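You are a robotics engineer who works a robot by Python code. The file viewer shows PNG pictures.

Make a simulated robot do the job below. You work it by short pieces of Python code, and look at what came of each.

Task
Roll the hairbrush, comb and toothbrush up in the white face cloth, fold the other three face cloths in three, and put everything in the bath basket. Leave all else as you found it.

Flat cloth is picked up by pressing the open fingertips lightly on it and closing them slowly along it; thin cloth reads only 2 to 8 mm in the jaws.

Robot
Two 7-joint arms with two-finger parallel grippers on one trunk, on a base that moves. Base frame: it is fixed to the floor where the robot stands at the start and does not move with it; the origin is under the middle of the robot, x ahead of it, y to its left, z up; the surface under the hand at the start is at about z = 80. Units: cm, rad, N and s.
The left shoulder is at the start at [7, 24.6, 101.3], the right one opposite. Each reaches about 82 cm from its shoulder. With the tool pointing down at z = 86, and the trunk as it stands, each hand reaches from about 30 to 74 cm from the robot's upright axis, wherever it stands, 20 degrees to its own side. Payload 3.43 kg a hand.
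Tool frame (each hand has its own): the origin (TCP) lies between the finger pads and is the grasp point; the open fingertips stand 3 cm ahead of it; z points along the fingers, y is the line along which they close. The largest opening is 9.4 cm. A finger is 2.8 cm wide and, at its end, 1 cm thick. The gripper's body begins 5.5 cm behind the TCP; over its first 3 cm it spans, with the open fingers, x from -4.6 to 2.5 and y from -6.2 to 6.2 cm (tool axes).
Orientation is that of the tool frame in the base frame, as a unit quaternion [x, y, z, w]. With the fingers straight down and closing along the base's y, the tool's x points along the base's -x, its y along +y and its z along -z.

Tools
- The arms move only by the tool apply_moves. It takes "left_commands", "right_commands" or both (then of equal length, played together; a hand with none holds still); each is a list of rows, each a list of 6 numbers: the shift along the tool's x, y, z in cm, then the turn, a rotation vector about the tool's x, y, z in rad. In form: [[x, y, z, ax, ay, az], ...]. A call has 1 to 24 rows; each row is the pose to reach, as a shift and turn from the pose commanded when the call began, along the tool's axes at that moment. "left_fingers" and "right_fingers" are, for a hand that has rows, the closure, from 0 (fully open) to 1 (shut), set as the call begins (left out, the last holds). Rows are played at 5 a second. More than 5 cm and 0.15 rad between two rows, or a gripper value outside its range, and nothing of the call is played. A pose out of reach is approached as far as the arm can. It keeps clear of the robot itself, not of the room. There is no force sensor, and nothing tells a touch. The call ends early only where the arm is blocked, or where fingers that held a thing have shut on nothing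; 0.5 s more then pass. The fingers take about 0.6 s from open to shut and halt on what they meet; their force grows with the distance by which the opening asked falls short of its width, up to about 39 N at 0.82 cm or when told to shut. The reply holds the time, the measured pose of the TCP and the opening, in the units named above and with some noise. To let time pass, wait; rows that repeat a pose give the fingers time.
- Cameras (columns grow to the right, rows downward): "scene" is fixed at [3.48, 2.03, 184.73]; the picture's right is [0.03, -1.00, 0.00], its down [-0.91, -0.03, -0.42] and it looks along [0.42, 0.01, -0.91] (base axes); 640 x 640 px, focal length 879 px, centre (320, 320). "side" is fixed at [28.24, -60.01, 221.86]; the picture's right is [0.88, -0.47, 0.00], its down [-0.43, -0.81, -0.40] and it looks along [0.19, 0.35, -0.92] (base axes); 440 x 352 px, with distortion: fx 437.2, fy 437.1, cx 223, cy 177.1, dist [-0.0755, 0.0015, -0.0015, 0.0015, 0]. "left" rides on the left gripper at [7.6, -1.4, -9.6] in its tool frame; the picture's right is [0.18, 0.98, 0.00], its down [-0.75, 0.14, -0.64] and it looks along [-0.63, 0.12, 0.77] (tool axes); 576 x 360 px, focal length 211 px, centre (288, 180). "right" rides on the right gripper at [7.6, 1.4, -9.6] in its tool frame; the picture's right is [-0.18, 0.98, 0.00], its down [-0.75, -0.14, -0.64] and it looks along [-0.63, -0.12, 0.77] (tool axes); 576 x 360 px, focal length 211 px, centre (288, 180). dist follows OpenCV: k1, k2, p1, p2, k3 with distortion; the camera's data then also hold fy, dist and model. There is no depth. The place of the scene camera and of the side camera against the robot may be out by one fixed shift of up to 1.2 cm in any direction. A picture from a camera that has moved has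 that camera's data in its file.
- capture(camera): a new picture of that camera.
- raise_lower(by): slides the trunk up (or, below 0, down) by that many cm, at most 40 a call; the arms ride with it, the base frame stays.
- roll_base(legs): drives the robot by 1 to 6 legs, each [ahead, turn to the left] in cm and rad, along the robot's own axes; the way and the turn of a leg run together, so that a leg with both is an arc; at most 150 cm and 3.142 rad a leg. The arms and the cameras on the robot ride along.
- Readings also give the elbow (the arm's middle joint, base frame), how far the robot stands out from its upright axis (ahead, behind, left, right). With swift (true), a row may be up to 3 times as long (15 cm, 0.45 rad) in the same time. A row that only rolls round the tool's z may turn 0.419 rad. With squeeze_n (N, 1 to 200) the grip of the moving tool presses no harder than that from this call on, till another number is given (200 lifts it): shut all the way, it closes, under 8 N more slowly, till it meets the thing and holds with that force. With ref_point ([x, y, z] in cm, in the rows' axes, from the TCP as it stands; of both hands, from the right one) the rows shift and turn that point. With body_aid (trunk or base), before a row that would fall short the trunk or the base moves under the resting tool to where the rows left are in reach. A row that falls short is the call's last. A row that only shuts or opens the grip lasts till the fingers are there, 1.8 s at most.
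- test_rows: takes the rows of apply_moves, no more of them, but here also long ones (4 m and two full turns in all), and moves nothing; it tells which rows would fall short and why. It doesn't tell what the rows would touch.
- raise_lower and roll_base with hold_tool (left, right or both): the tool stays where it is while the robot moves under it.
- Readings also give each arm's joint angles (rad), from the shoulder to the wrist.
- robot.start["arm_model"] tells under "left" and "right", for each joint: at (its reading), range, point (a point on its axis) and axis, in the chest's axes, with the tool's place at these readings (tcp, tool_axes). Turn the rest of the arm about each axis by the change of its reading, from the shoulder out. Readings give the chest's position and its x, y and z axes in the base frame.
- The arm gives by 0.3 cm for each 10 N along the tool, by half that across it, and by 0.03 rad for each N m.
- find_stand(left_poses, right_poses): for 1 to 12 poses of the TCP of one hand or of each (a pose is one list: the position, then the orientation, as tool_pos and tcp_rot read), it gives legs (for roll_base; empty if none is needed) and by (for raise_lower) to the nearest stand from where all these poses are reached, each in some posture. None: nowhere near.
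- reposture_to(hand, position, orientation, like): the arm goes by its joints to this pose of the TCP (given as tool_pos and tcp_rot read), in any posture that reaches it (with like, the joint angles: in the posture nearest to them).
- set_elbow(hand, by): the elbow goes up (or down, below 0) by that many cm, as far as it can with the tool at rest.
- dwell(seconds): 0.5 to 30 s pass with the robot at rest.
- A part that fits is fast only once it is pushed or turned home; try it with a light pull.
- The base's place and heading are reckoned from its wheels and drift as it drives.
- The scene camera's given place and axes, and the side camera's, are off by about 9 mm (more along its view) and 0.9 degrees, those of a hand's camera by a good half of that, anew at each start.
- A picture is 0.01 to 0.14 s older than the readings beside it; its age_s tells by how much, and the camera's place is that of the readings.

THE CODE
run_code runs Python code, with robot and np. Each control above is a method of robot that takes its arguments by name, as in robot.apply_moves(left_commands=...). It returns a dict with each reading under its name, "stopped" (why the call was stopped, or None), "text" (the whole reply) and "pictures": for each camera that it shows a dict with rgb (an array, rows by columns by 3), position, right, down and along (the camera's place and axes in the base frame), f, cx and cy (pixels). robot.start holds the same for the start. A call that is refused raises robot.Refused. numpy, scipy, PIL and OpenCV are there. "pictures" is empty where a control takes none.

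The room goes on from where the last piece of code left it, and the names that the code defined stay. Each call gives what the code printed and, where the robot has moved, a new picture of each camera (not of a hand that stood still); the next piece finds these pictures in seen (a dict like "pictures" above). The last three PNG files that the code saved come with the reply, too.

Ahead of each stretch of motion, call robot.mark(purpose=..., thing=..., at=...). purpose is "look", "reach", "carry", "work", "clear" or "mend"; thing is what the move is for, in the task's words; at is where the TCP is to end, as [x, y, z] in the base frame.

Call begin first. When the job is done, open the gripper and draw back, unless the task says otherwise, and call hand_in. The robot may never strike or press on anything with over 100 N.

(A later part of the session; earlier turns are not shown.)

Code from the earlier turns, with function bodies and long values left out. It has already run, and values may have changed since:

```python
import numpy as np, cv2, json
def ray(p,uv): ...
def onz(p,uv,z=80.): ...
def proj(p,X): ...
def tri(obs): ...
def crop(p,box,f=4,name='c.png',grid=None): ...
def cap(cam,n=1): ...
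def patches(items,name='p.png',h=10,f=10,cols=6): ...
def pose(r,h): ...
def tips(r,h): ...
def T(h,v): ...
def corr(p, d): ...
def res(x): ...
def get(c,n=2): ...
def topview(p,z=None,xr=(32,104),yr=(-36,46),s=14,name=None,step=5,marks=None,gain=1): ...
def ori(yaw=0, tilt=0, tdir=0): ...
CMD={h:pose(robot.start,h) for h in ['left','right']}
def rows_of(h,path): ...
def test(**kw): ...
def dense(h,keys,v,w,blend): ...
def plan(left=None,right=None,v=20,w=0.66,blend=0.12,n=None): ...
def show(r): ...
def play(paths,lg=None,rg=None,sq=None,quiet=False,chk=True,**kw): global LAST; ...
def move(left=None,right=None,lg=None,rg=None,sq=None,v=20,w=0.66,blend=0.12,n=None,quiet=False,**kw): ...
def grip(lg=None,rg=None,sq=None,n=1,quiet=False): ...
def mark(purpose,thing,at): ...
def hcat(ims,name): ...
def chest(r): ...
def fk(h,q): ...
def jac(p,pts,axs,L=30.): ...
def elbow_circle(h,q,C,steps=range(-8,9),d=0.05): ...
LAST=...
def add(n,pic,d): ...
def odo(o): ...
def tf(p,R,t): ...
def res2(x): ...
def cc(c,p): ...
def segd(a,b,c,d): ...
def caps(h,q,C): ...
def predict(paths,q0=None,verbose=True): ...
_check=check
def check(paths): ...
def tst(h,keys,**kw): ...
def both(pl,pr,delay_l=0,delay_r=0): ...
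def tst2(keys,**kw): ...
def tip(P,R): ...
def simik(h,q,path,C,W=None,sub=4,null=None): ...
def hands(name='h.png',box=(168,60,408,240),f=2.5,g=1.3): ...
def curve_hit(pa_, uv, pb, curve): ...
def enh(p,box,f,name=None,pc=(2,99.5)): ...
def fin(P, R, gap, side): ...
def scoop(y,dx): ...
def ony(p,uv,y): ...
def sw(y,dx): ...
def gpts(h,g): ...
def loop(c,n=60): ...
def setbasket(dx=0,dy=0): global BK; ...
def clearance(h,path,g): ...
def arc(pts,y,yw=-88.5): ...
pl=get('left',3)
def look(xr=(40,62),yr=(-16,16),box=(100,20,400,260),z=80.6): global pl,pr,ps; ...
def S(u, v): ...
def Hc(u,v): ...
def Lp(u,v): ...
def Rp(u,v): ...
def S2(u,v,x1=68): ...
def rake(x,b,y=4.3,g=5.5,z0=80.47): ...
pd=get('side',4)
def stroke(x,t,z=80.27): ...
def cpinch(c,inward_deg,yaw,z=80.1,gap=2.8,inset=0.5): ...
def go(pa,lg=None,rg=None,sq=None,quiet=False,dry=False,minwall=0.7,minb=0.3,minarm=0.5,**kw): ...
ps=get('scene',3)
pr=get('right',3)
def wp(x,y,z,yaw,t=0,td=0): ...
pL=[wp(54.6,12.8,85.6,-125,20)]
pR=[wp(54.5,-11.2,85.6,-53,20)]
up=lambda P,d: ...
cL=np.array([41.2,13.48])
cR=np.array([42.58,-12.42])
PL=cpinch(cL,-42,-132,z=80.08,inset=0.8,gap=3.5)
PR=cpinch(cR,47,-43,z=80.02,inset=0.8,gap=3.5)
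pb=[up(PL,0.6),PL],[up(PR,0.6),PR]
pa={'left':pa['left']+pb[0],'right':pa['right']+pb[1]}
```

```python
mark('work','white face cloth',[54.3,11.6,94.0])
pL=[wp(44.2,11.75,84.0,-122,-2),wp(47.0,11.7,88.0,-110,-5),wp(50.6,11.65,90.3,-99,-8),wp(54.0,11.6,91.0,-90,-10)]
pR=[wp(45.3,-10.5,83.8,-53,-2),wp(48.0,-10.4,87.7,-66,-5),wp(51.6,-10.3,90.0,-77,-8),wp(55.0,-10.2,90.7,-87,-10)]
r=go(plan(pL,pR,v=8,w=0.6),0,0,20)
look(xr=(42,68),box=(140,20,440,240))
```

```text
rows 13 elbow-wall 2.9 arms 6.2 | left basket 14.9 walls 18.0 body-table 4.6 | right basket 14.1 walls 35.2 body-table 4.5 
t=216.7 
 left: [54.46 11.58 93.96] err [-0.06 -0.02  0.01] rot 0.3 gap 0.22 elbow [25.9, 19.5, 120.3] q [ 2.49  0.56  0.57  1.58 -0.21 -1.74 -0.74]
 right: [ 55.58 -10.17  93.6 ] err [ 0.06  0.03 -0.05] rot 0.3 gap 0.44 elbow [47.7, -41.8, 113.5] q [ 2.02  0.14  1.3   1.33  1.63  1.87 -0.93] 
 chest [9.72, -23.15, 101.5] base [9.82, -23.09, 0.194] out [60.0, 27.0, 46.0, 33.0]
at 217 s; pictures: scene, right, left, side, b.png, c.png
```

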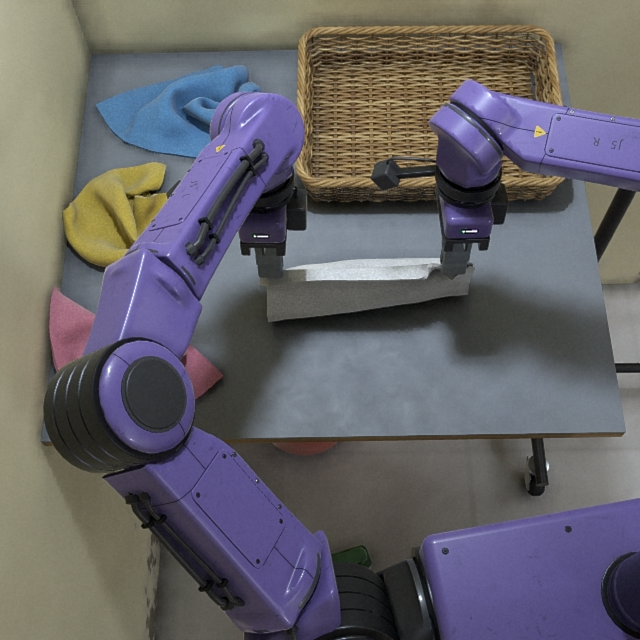

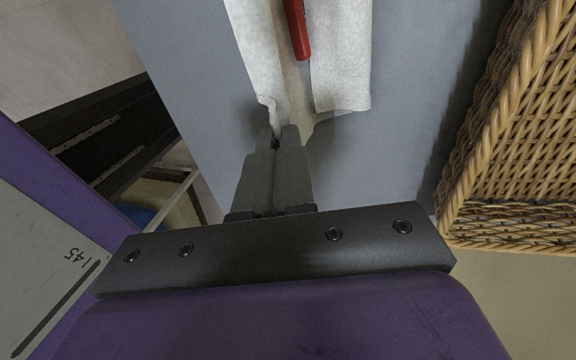

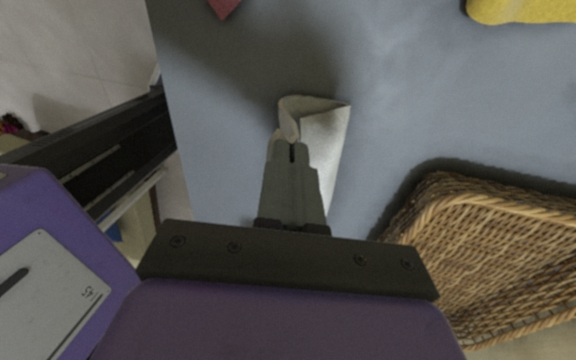

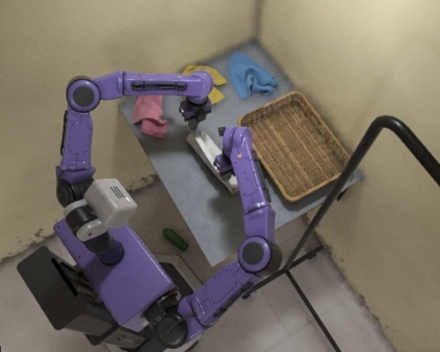

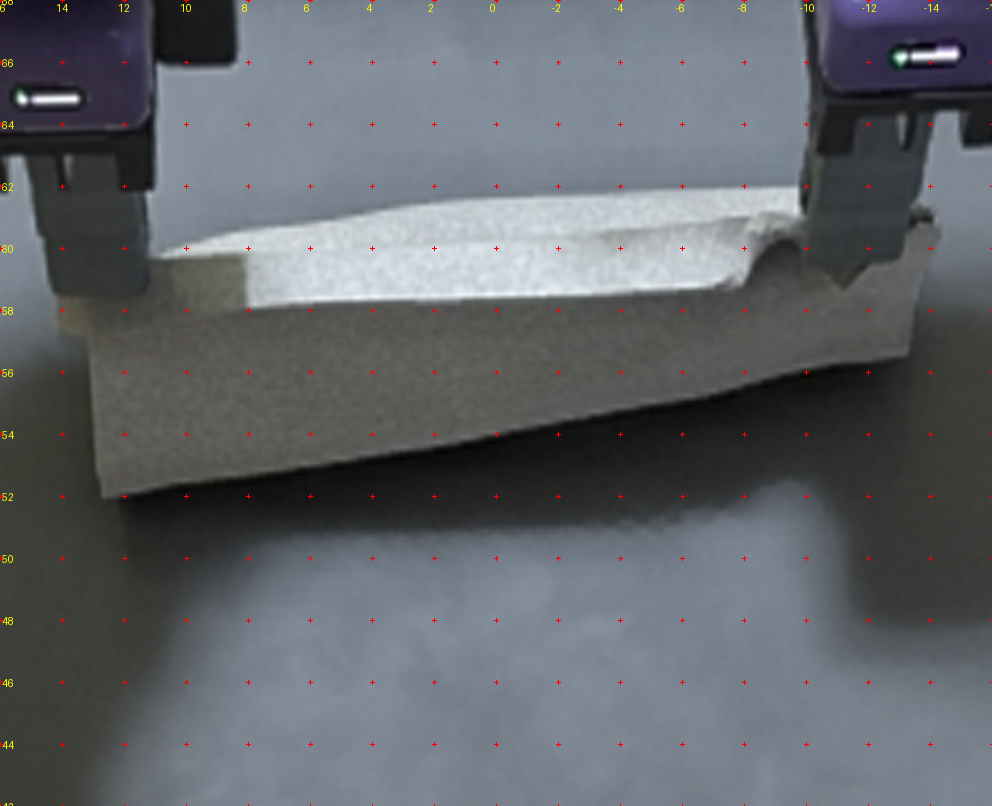

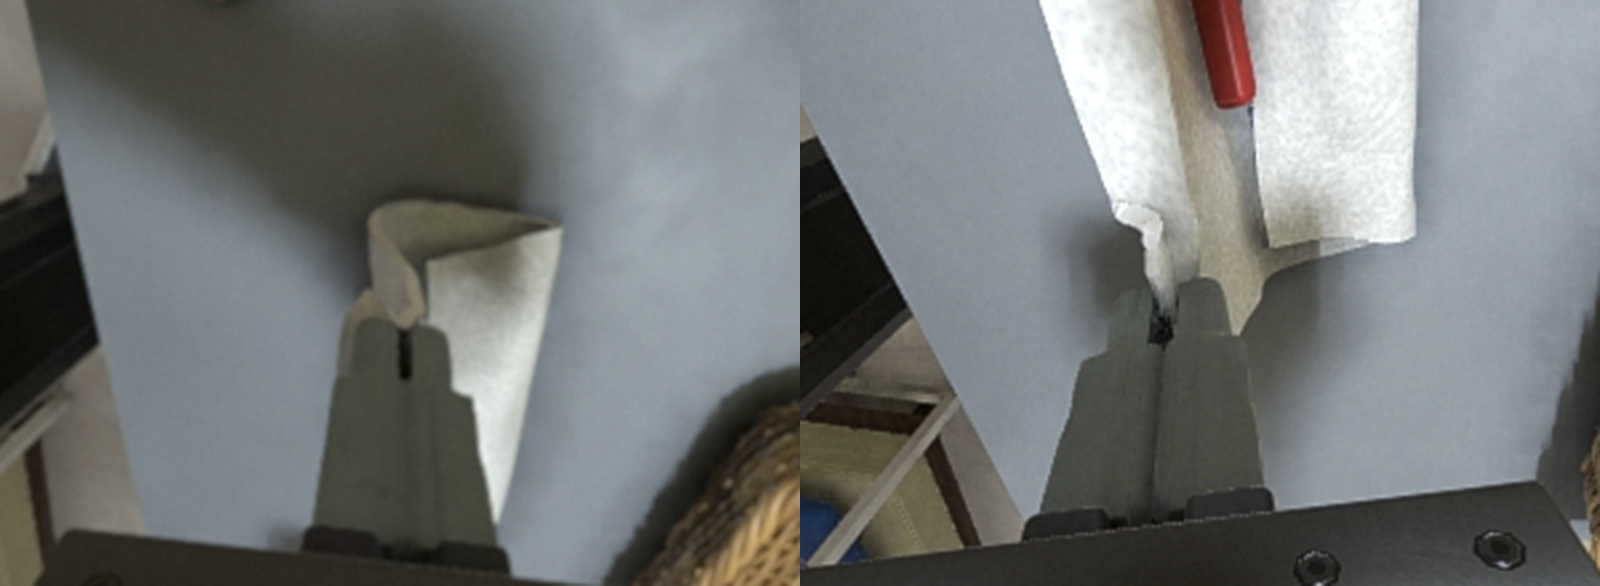

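```python
mark('work','white face cloth',[63.5,11.4,85.2])
pL=[wp(57.9,11.5,91.6,-80,-12),wp(61.3,11.4,88.7,-68,-14),wp(63.0,11.3,85.0,-57,-15),wp(62.8,11.2,82.4,-50,-15)]
pR=[wp(59.3,-10.2,90.0,-98,-12),wp(62.5,-10.2,87.5,-110,-14),wp(64.1,-10.2,84.3,-121,-15),wp(63.9,-10.2,82.2,-128,-15)]
pa=plan(pL,pR,v=7,w=0.6)
r=go(pa,0,0,30)
look(xr=(46,70),box=(140,20,440,240))
```

```text
rows 13 elbow-wall 13.3 arms 6.3 | left basket 2.7 walls 18.4 body-table 5.8 | right basket 2.3 walls 24.4 body-table 5.6 
t=220.0 
 left: [63.53 11.2  85.32] err [-0.05  0.    0.02] rot 0.2 gap 0.18 elbow [36.3, 11.9, 113.7] q [ 2.1   0.2   0.43  1.02  0.05 -1.74 -0.27]
 right: [ 64.66 -10.1   85.03] err [-0.02  0.1  -0.07] rot 0.3 gap 0.41 elbow [48.3, -35.9, 106.5] q [ 1.79 -0.06  1.15  0.78  1.62  1.94 -0.59] 
 chest [9.72, -23.16, 101.5] base [9.82, -23.08, 0.194] out [71.0, 27.0, 36.0, 31.0]
at 220 s; pictures: scene, right, left, side, b.png, c.png
```

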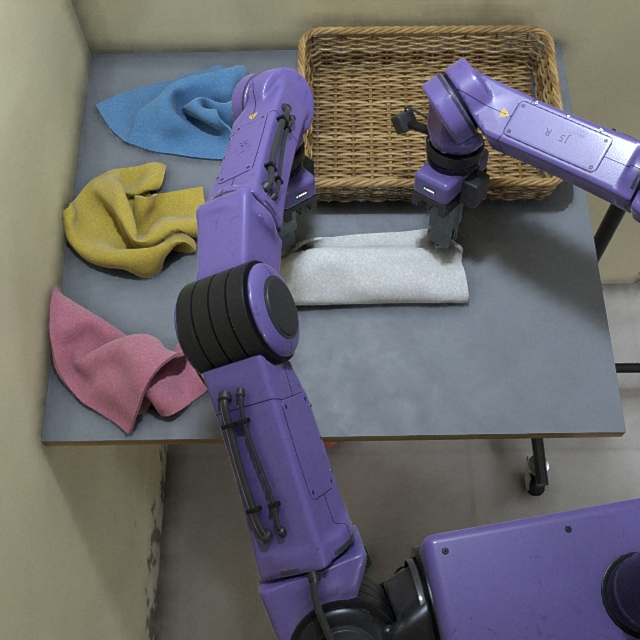

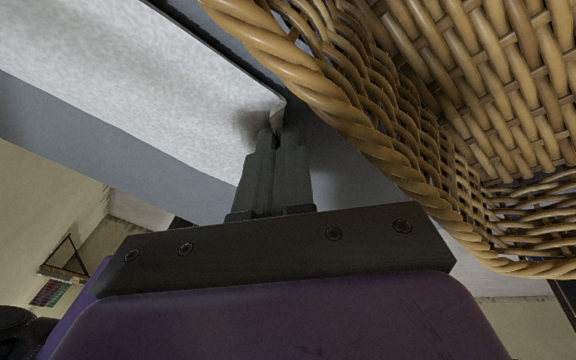

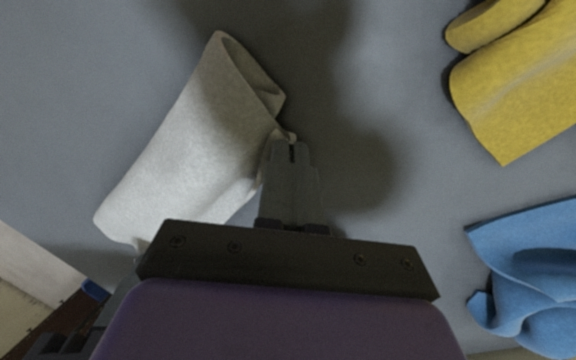

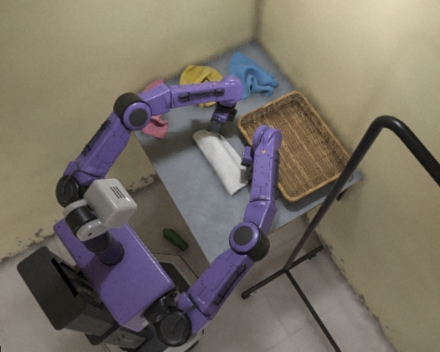

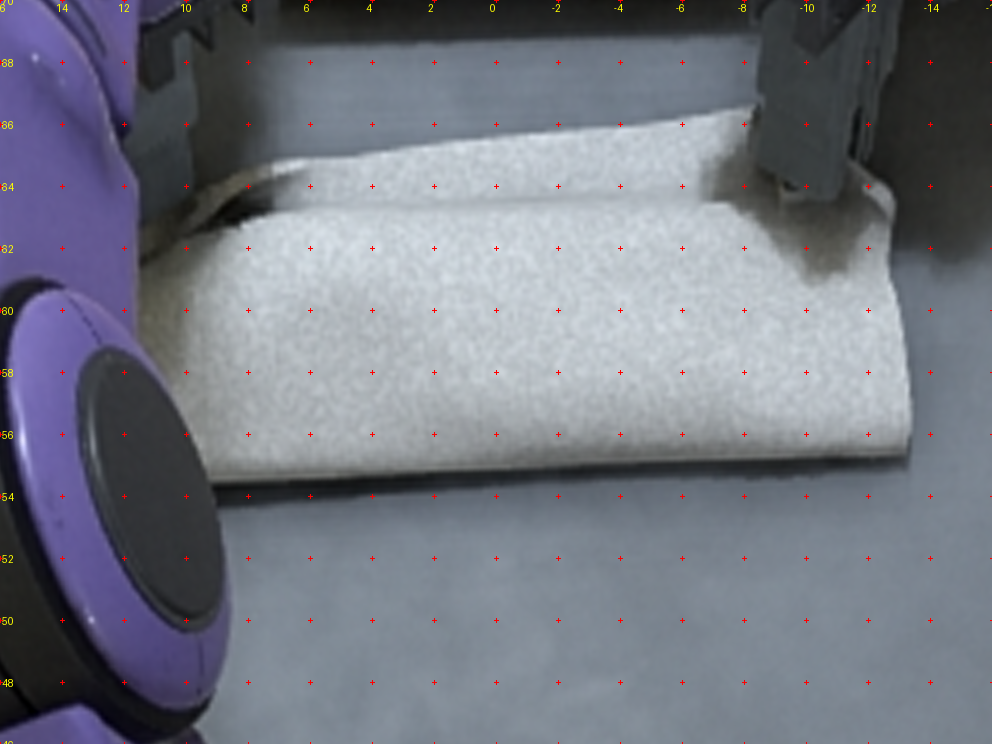

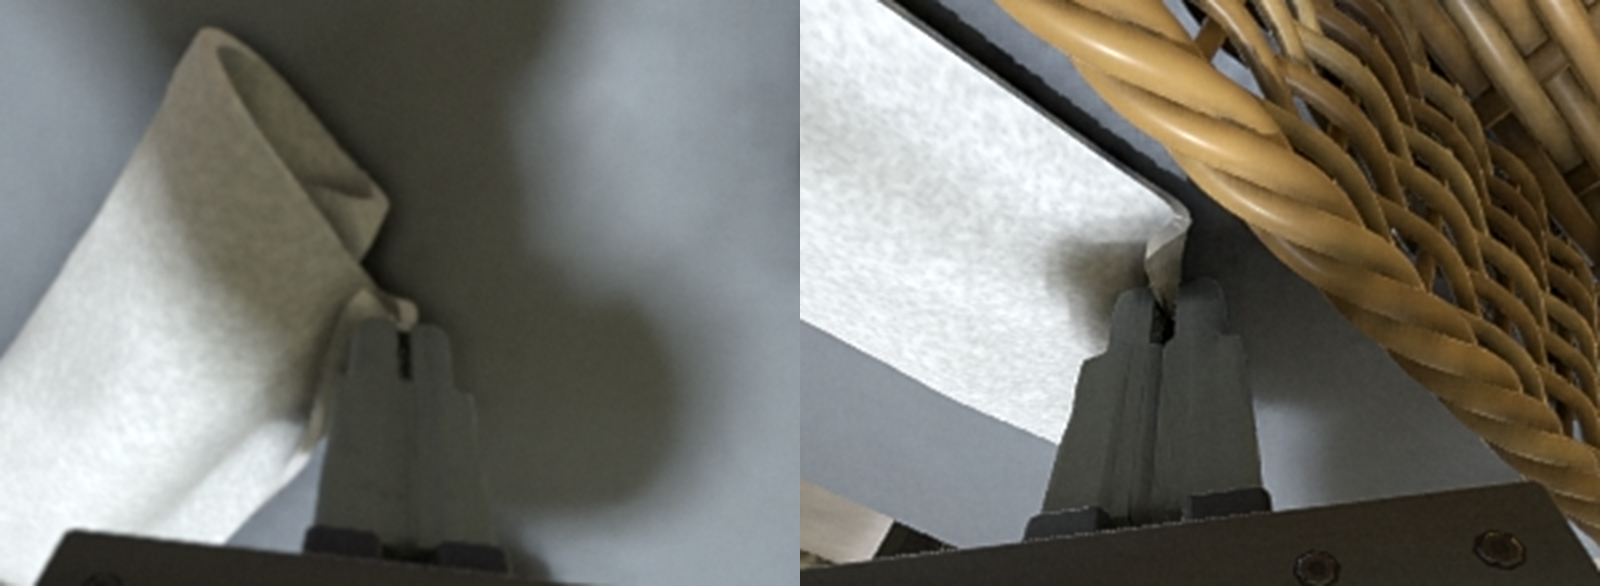

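```python
mark('clear','white face cloth',[64.3,12,85.5])
go(plan([wp(63.0,11.2,81.5,-50,-12)],[wp(63.9,-10.2,81.5,-128,-12)],v=5),quiet=True)
grip(2.4,2.4,quiet=True)
pL=[wp(63.8,12.6,84.0,-50,-8),wp(61,19,90,-50,0)]
pR=[wp(64.2,-11.0,84.6,-125,-8),wp(62,-9,87.5,-110,0)]
r=go(plan(pL,pR,v=12))
look(xr=(46,70),box=(100,0,440,240))
```

```text
rows 3 elbow-wall 20.5 arms 9.5 | left basket 2.2 walls 21.8 body-table 5.0 | right basket 2.2 walls 24.6 body-table 5.0 
rows 7 elbow-wall 13.9 arms 10.0 | left basket 3.0 walls 13.8 body-table 5.5 | right basket 1.6 walls 25.2 body-table 5.3 
t=224.2 
 left: [60.99 19.01 92.96] err [-0.01  0.01 -0.04] rot 0.5 gap 2.41 elbow [28.2, 17.9, 119.7] q [ 2.44  0.46  0.37  1.32 -0.18 -1.5  -0.42]
 right: [62.09 -9.   90.39] err [ 0.09  0.   -0.11] rot 0.3 gap 2.41 elbow [47.8, -39.4, 111.9] q [ 1.97  0.05  1.22  1.16  1.53  1.75 -0.55] 
 chest [9.75, -23.17, 101.47] base [9.82, -23.08, 0.194] out [64.0, 27.0, 44.0, 31.0]
at 224 s; pictures: scene, right, left, side, b.png, c.png
```

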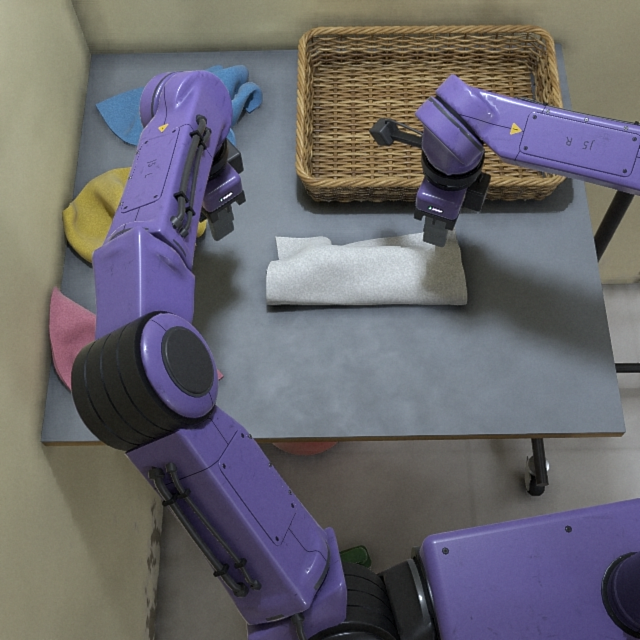

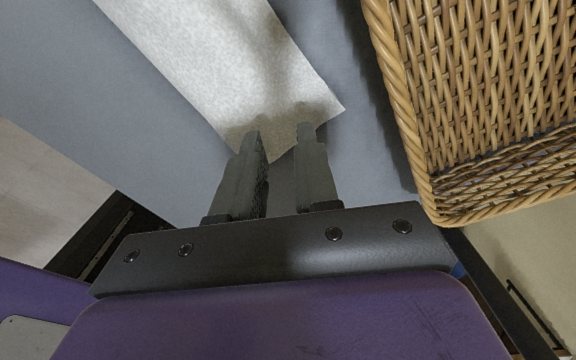

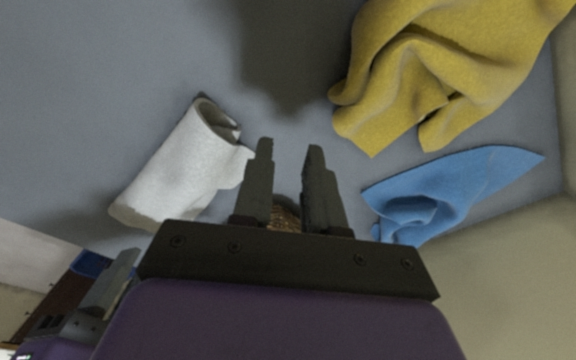

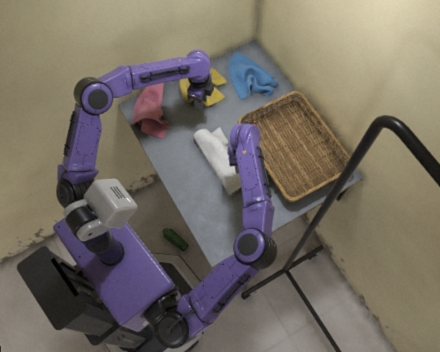

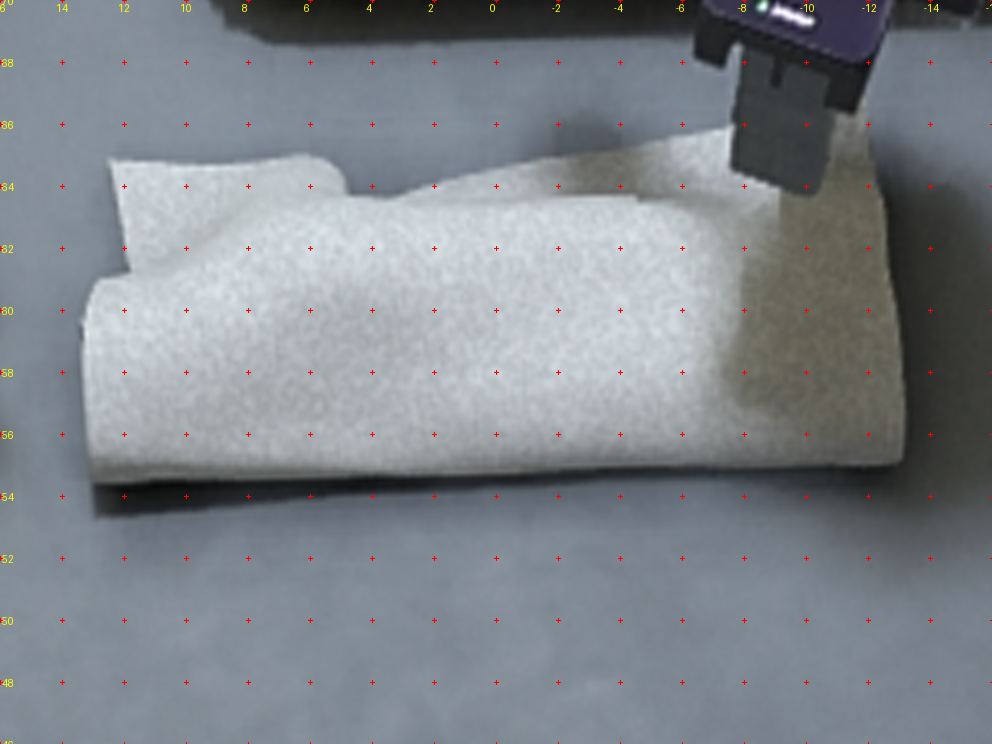

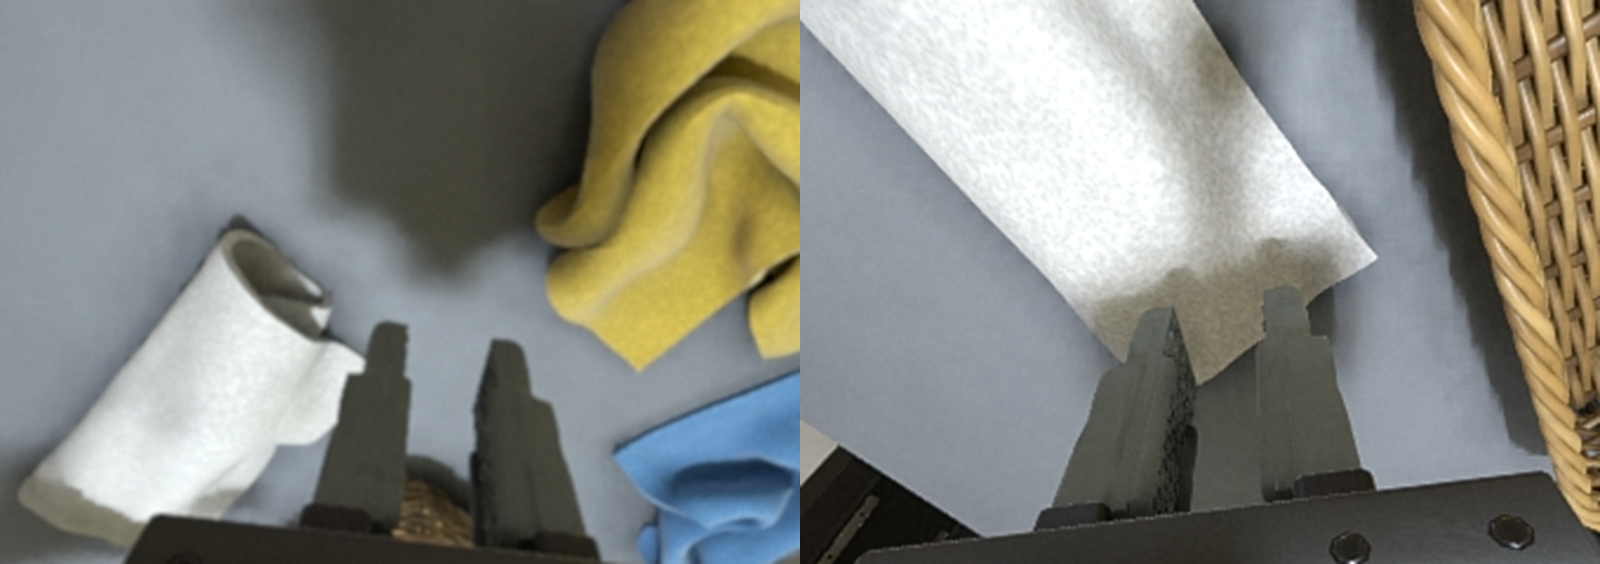

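```python
mark('reach','white face cloth roll',[58.7,2.8,84.0])
pa=plan([wp(57,22,92,-50,0)],[wp(59.5,0,87.0,-92,0),wp(58.7,2.8,85.0,-88.5,0)],v=12)
r=go(pa,None,9.4)
look(xr=(46,70),box=(100,0,440,240))
pd=get('side',4);enh(pd,(180,115,260,205),10,'a.png')
```

```text
rows 8 elbow-wall 10.7 arms 5.0 | left basket 12.1 walls 10.6 body-table 14.1 | right basket 2.5 walls 27.3 body-table 9.0 right hand would fall short: row 7, 8 (row 7: the arm would meet the robot's body; short by 0.6 cm and 0.017 rad; the last pose is in reach with the trunk moved by 5.0 cm; with body_aid the robot looks for a place from which the rows are in reach)
Traceback (most recent call last):
  File "code114", line 3, in <module>
    r=go(pa,None,9.4)
  File "code97", line 13, in go
    if not ok: raise RuntimeError('not clear')
               ^^^^^^^^^^^^^^^^^^^^^^^^^^^^^^^
RuntimeError: not clear
at 224 s; pictures: scene, side
```

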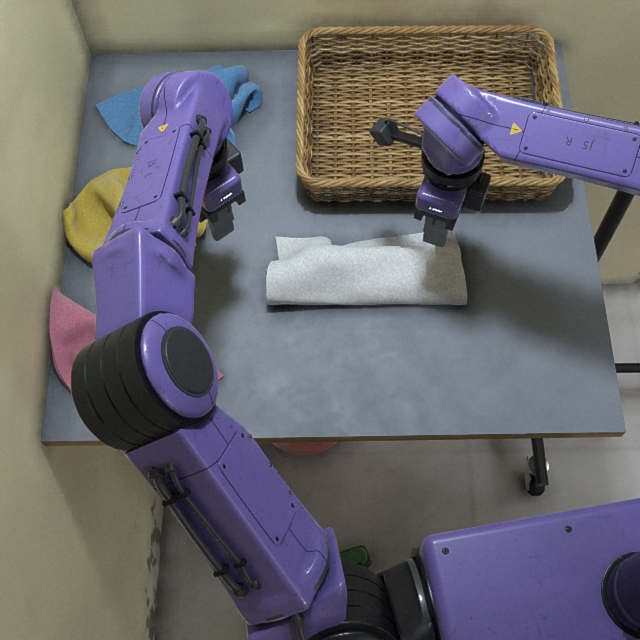

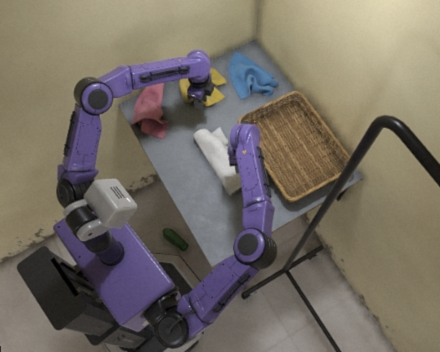

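```python
def chain(segs,hands=('left','right')):
    # dry-run several consecutive plans without moving
    sav=dict(CMD);q=None;tot={h:[] for h in hands}
    try:
        for s in segs:
            pa=s() if callable(s) else s
            for h in pa: CMD[h]=pa[h][-1]
            N=len(next(iter(pa.values())))
            for h in hands: tot[h]+=pa[h] if h in pa else [CMD[h]]*N
    finally: CMD.update(sav)
    return tot
for xs,ts in ((88,44),(87,40),(89,48)):
    tot=chain([lambda:plan([wp(59.3,8,87.5,-75),wp(58.7,2.8,85,-88.5),wp(58.7,2.8,80.5,-88.5)],[wp(55,-20,89,-88)],v=14),
       lambda:plan([wp(58.7,2.0,87,-70),wp(60,-3,92,-10,5),wp(68,-7,93.5,55,20),wp(80,-9.5,92.5,91.5,ts-5),wp(xs+1.5,-9.5,86,91.5,ts),wp(xs,-9.5,83,91.5,ts)],None,v=14)])
    print(xs,ts,_check({'left':tot['left'][::2][-24:]}) if False else '');predict(tot);print(clearance('left',tot['left'][20:],5.0))
```

```text
88 44 
rows 42 wall 14.5 arms -2.1 cam-cam low 85.3 body
  left end q [ 1.55 -0.39  0.18  0.05 -0.15 -0.89  2.12] elbow [40.02 -3.55 98.12] margin 0.01 j4 min|j6| 0.63 err 0.28
  right end q [ 2.13  0.49  1.24  1.81  1.51  1.7  -0.73] elbow [ 46.57 -52.28 114.78] margin 0.47 j2 min|j6| 1.70 err 0.00
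(np.float64(4.617604139701861), np.float64(8.92130265457969), np.float64(3.054778204219218))
87 40 
rows 42 wall 14.5 arms -2.1 cam-cam low 85.9 body
  left end q [ 1.78 -0.39  0.06  0.41  0.03 -0.78  2.1 ] elbow [ 40.16  -3.21 104.2 ] margin 0.01 j4 min|j6| 0.78 err 1.84
  right end q [ 2.13  0.49  1.24  1.81  1.51  1.7  -0.73] elbow [ 46.57 -52.28 114.78] margin 0.47 j2 min|j6| 1.70 err 0.00
(np.float64(4.883158214970521), np.float64(9.742230338416533), np.float64(3.4560949632821405))
89 48 
rows 43 wall 14.5 arms -2.1 cam-cam low 84.5 body
  left end q [ 1.76 -0.39  0.07  0.44 -0.15 -0.57  2.14] elbow [ 40.2   -3.21 103.67] margin 0.02 j2 min|j6| 0.49 err 0.17
  right end q [ 2.13  0.49  1.24  1.81  1.51  1.7  -0.73] elbow [ 46.57 -52.28 114.78] margin 0.47 j2 min|j6| 1.70 err 0.00
(np.float64(4.290245897538108), np.float64(8.08379119597869), np.float64(2.653438166225669))
at 224 s; pictures: none, as the robot has not moved
```

```python
for xs,ys,ts in ((86,-8,40),(86.5,-8,44),(85.5,-8,42),(87,-8,48)):
    tot=chain([lambda:plan([wp(59.3,8,87.5,-75),wp(58.7,2.3,85,-88.5),wp(58.7,2.3,80.5,-88.5)],[wp(50,-27,89,-88)],v=14),
       lambda:plan([wp(58.7,2.0,87,-70),wp(60,-1,92,-10,5),wp(68,-5,93,55,22),wp(79,ys+.5,92,91.5,ts-3),wp(xs+1.2,ys,85.5,91.5,ts),wp(xs,ys,82.7,91.5,ts)],None,v=14)])
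    print(xs,ts,_check(tot)[:300]);predict(tot);print(clearance('left',tot['left'][20:],5.0))
```

```text
86 40 every row is in reach
rows 42 wall 14.5 arms 6.4 fore-cam low 85.6 body
  left end q [ 1.91 -0.39  0.02  0.65  0.11 -0.64  2.01] elbow [ 39.62  -3.2  107.63] margin 0.02 j2 min|j6| 0.64 err 0.00
  right end q [ 2.22  0.76  1.21  2.13  1.49  1.72 -0.67] elbow [ 43.54 -59.77 114.44] margin 0.38 j4 min|j6| 1.69 err 0.00
(np.float64(3.975960003765687), np.float64(10.965831600668054), np.float64(3.1560949632821433))
86.5 44 every row is in reach
rows 42 wall 14.5 arms 6.3 fore-cam low 84.9 body
  left end q [ 1.94 -0.39  0.04  0.73  0.01 -0.5   2.03] elbow [ 39.44  -3.29 108.32] margin 0.02 j2 min|j6| 0.50 err 0.00
  right end q [ 2.22  0.76  1.21  2.13  1.49  1.72 -0.67] elbow [ 43.54 -59.77 114.44] margin 0.38 j4 min|j6| 1.69 err 0.00
(np.float64(3.5693505569049915), np.float64(10.627384866321322), np.float64(2.7547782042192352))
85.5 42 every row is in reach
rows 42 wall 14.5 arms 6.3 fore-cam low 85.3 body
  left end q [ 1.98 -0.39  0.05  0.78  0.04 -0.52  2.02] elbow [ 39.15  -3.38 109.34] margin 0.02 j2 min|j6| 0.52 err 0.00
  right end q [ 2.22  0.76  1.21  2.13  1.49  1.72 -0.67] elbow [ 43.54 -59.77 114.44] margin 0.38 j4 min|j6| 1.69 err 0.00
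(np.float64(3.190162908449123), np.float64(11.52976609633906), np.float64(2.955561806449097))
87 48 every row is in reach
rows 42 wall 14.5 arms 6.2 fore-cam low 84.2 body
  left end q [ 1.95 -0.39  0.05  0.78 -0.13 -0.38  2.09] elbow [ 39.34  -3.34 108.65] margin 0.02 j2 min|j6| 0.36 err 0.00
  right end q [ 2.22  0.76  1.21  2.13  1.49  1.72 -0.67] elbow [ 43.54 -59.77 114.44] margin 0.38 j4 min|j6| 1.69 err 0.00
(np.float64(2.7170267193848363), np.float64(10.327495593039899), np.float64(2.353438166225672))
at 224 s; pictures: scene, side
```

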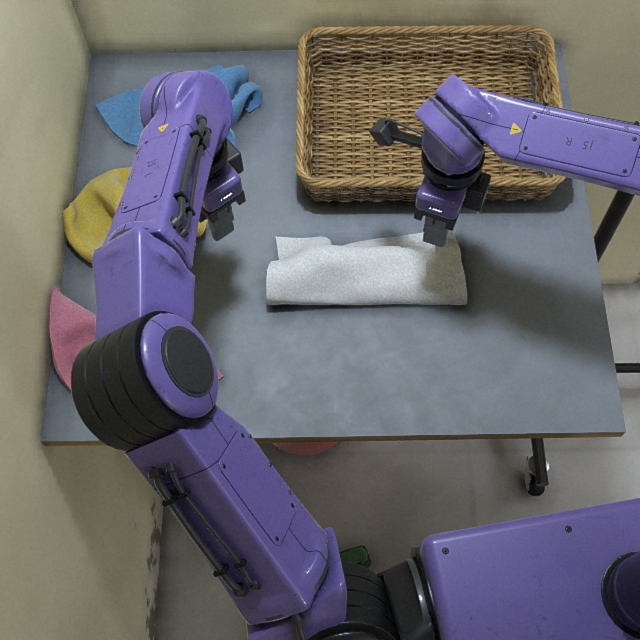

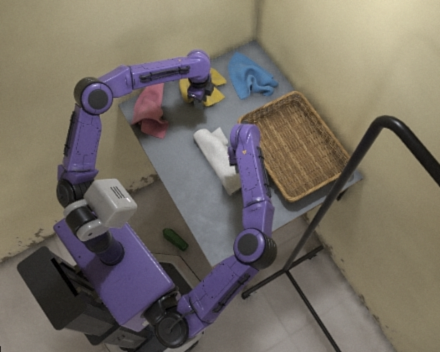

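```python
mark('reach','white face cloth roll',[58.7,2.6,83.8])
pa=both(plan([wp(59.3,8,87.5,-75),wp(58.7,2.6,85.2,-88.5)],None,v=14)['left'],plan(None,[wp(52,-25,89,-88)],v=16)['right'],1,0)
r=go(pa,9.4,3.5)
look(xr=(46,70),box=(100,0,440,240))
pd=get('side',4);enh(pd,(180,115,260,205),10,'a.png')
```

```text
rows 9 elbow-wall 13.9 arms 12.4 | left basket 4.5 walls 13.8 body-table 9.2 | right basket 5.4 walls 32.2 body-table 11.6 
t=226.4 
 left: [58.66  2.55 88.21] err [-0.04 -0.05  0.01] rot 0.6 gap 9.4 elbow [30.1, 14.8, 120.3] q [ 2.4   0.36  0.61  1.63 -0.37 -1.29 -0.71]
 right: [ 52.03 -24.96  91.98] err [ 0.03  0.04 -0.02] rot 0.3 gap 3.48 elbow [44.5, -57.4, 115.1] q [ 2.21  0.67  1.19  2.02  1.52  1.69 -0.7 ] 
 chest [9.71, -23.16, 101.51] base [9.82, -23.09, 0.194] out [60.0, 27.0, 41.0, 48.0]
at 226 s; pictures: scene, right, left, side, b.png, c.png, a.png
```

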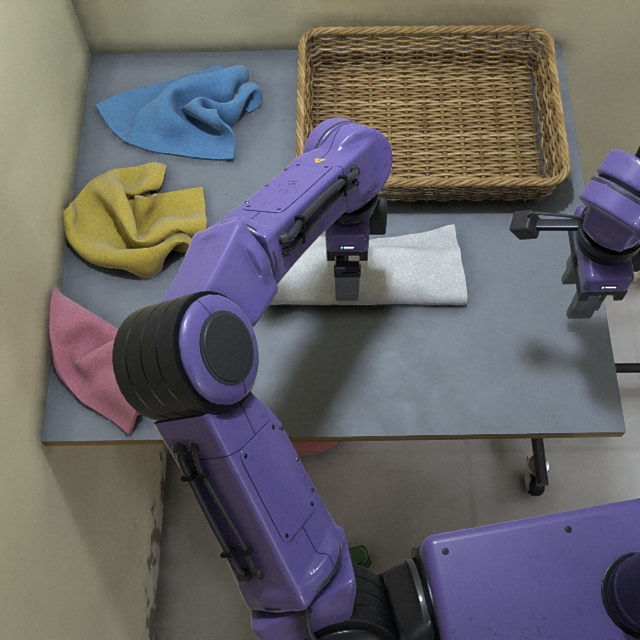

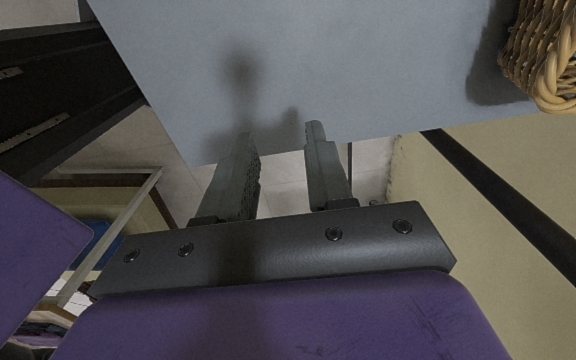

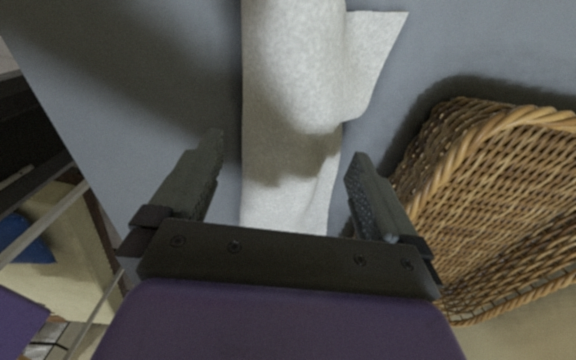

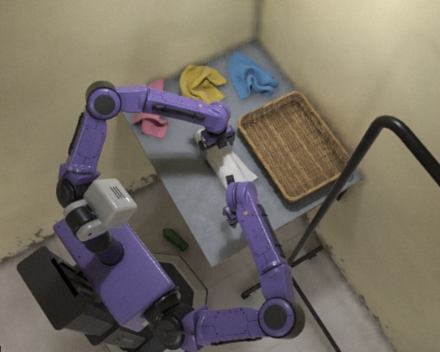

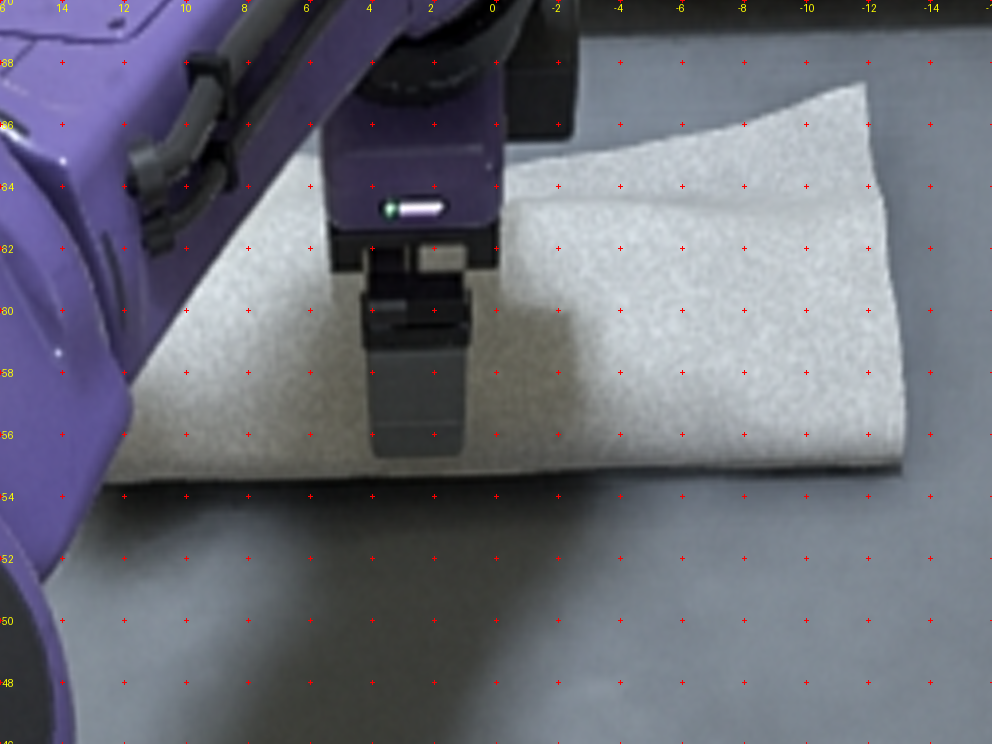

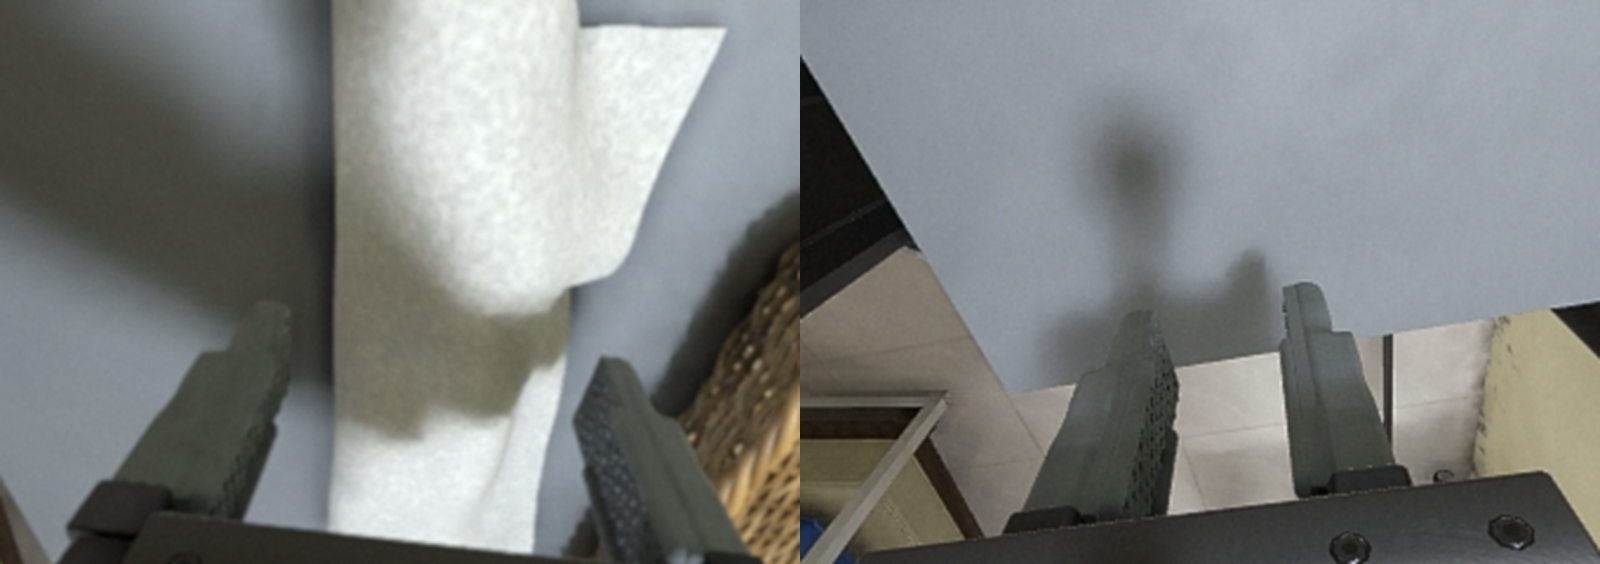

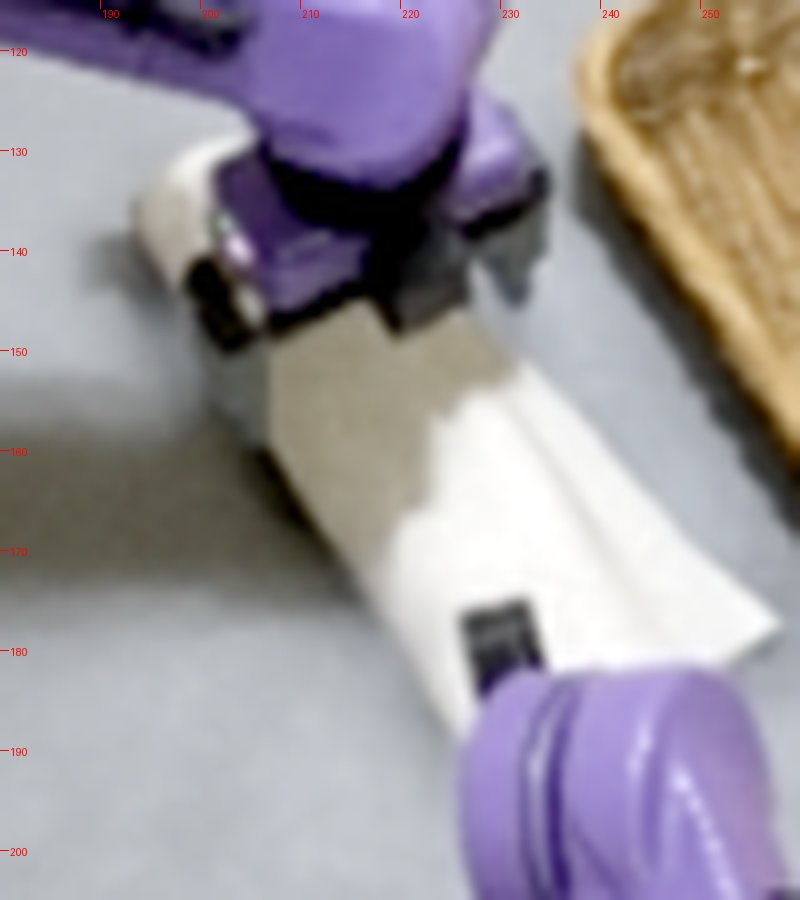

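```python
H2=lambda u,v:(100+u/2.353,v/2.353)
print([onz(pl,H2(*q),81.7) for q in [(333,250),(333,330),(333,420)]])
print([onz(pl,H2(*q),80.5) for q in [(615,272),(572,292),(567,340),(555,400),(540,480)]])
print([onz(pl,H2(*q),82.5) for q in [(560,300),(530,380),(505,450)]])
```

```text
[array([54.64,  4.44, 81.7 ]), array([54.83,  1.39, 81.7 ]), array([55.1 , -3.02, 81.7 ])]
[array([64.75,  5.2 , 80.5 ]), array([63.48,  4.13, 80.5 ]), array([64.05,  2.11, 80.5 ]), array([64.63, -0.92, 80.5 ]), array([65.66, -6.  , 80.5 ])]
[array([62.44,  4.58, 82.5 ]), array([62.48,  1.2 , 82.5 ]), array([62.57, -2.55, 82.5 ])]
at 226 s; pictures: none, as the robot has not moved
```

```python
mark('reach','white face cloth roll',[59.1,0.9,83.2])
go(plan([wp(59.1,1.0,83.6,-88.5),wp(59.1,0.9,80.25,-88.5)],None,v=7),quiet=True);show(LAST)
r=go(plan([wp(59.1,0.9,80.25,-88.5)],None,n=1),0,None,7)
look(xr=(46,70),box=(100,0,440,240))
```

```text
rows 6 elbow-wall 18.0 arms 10.8 | left basket 3.8 walls 27.8 body-table 4.3 
t=228.0 
 left: [59.12  0.89 83.33] err [ 0.02 -0.01  0.08] rot 0.6 gap 9.4 elbow [32.4, 13.9, 118.4] q [ 2.3   0.31  0.61  1.63 -0.46 -1.17 -0.7 ]
 right: [ 52.05 -24.96  91.96] err [ 0.05  0.04 -0.04] rot 0.3 gap 3.48 elbow [44.5, -57.4, 115.1] q [ 2.21  0.67  1.19  2.02  1.52  1.69 -0.7 ] 
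 chest [9.71, -23.17, 101.45] base [9.82, -23.09, 0.194] out [60.0, 27.0, 39.0, 48.0] 
rows 1 elbow-wall 18.9 arms 10.8 | left basket 3.8 walls 29.2 body-table 4.3 
t=231.4 
 left: [59.11  0.84 83.39] err [ 0.01 -0.06  0.14] rot 0.4 gap 5.59 elbow [32.4, 13.8, 118.4] q [ 2.3   0.31  0.61  1.63 -0.45 -1.18 -0.7 ]
 right: [ 52.04 -24.99  91.96] err [ 0.04  0.01 -0.04] rot 0.3 gap 3.48 elbow [44.5, -57.4, 115.1] q [ 2.21  0.67  1.19  2.02  1.52  1.69 -0.7 ] 
 chest [9.7, -23.19, 101.45] base [9.82, -23.09, 0.194] out [59.0, 27.0, 39.0, 48.0]
at 231 s; pictures: scene, left, side, b.png, c.png
```

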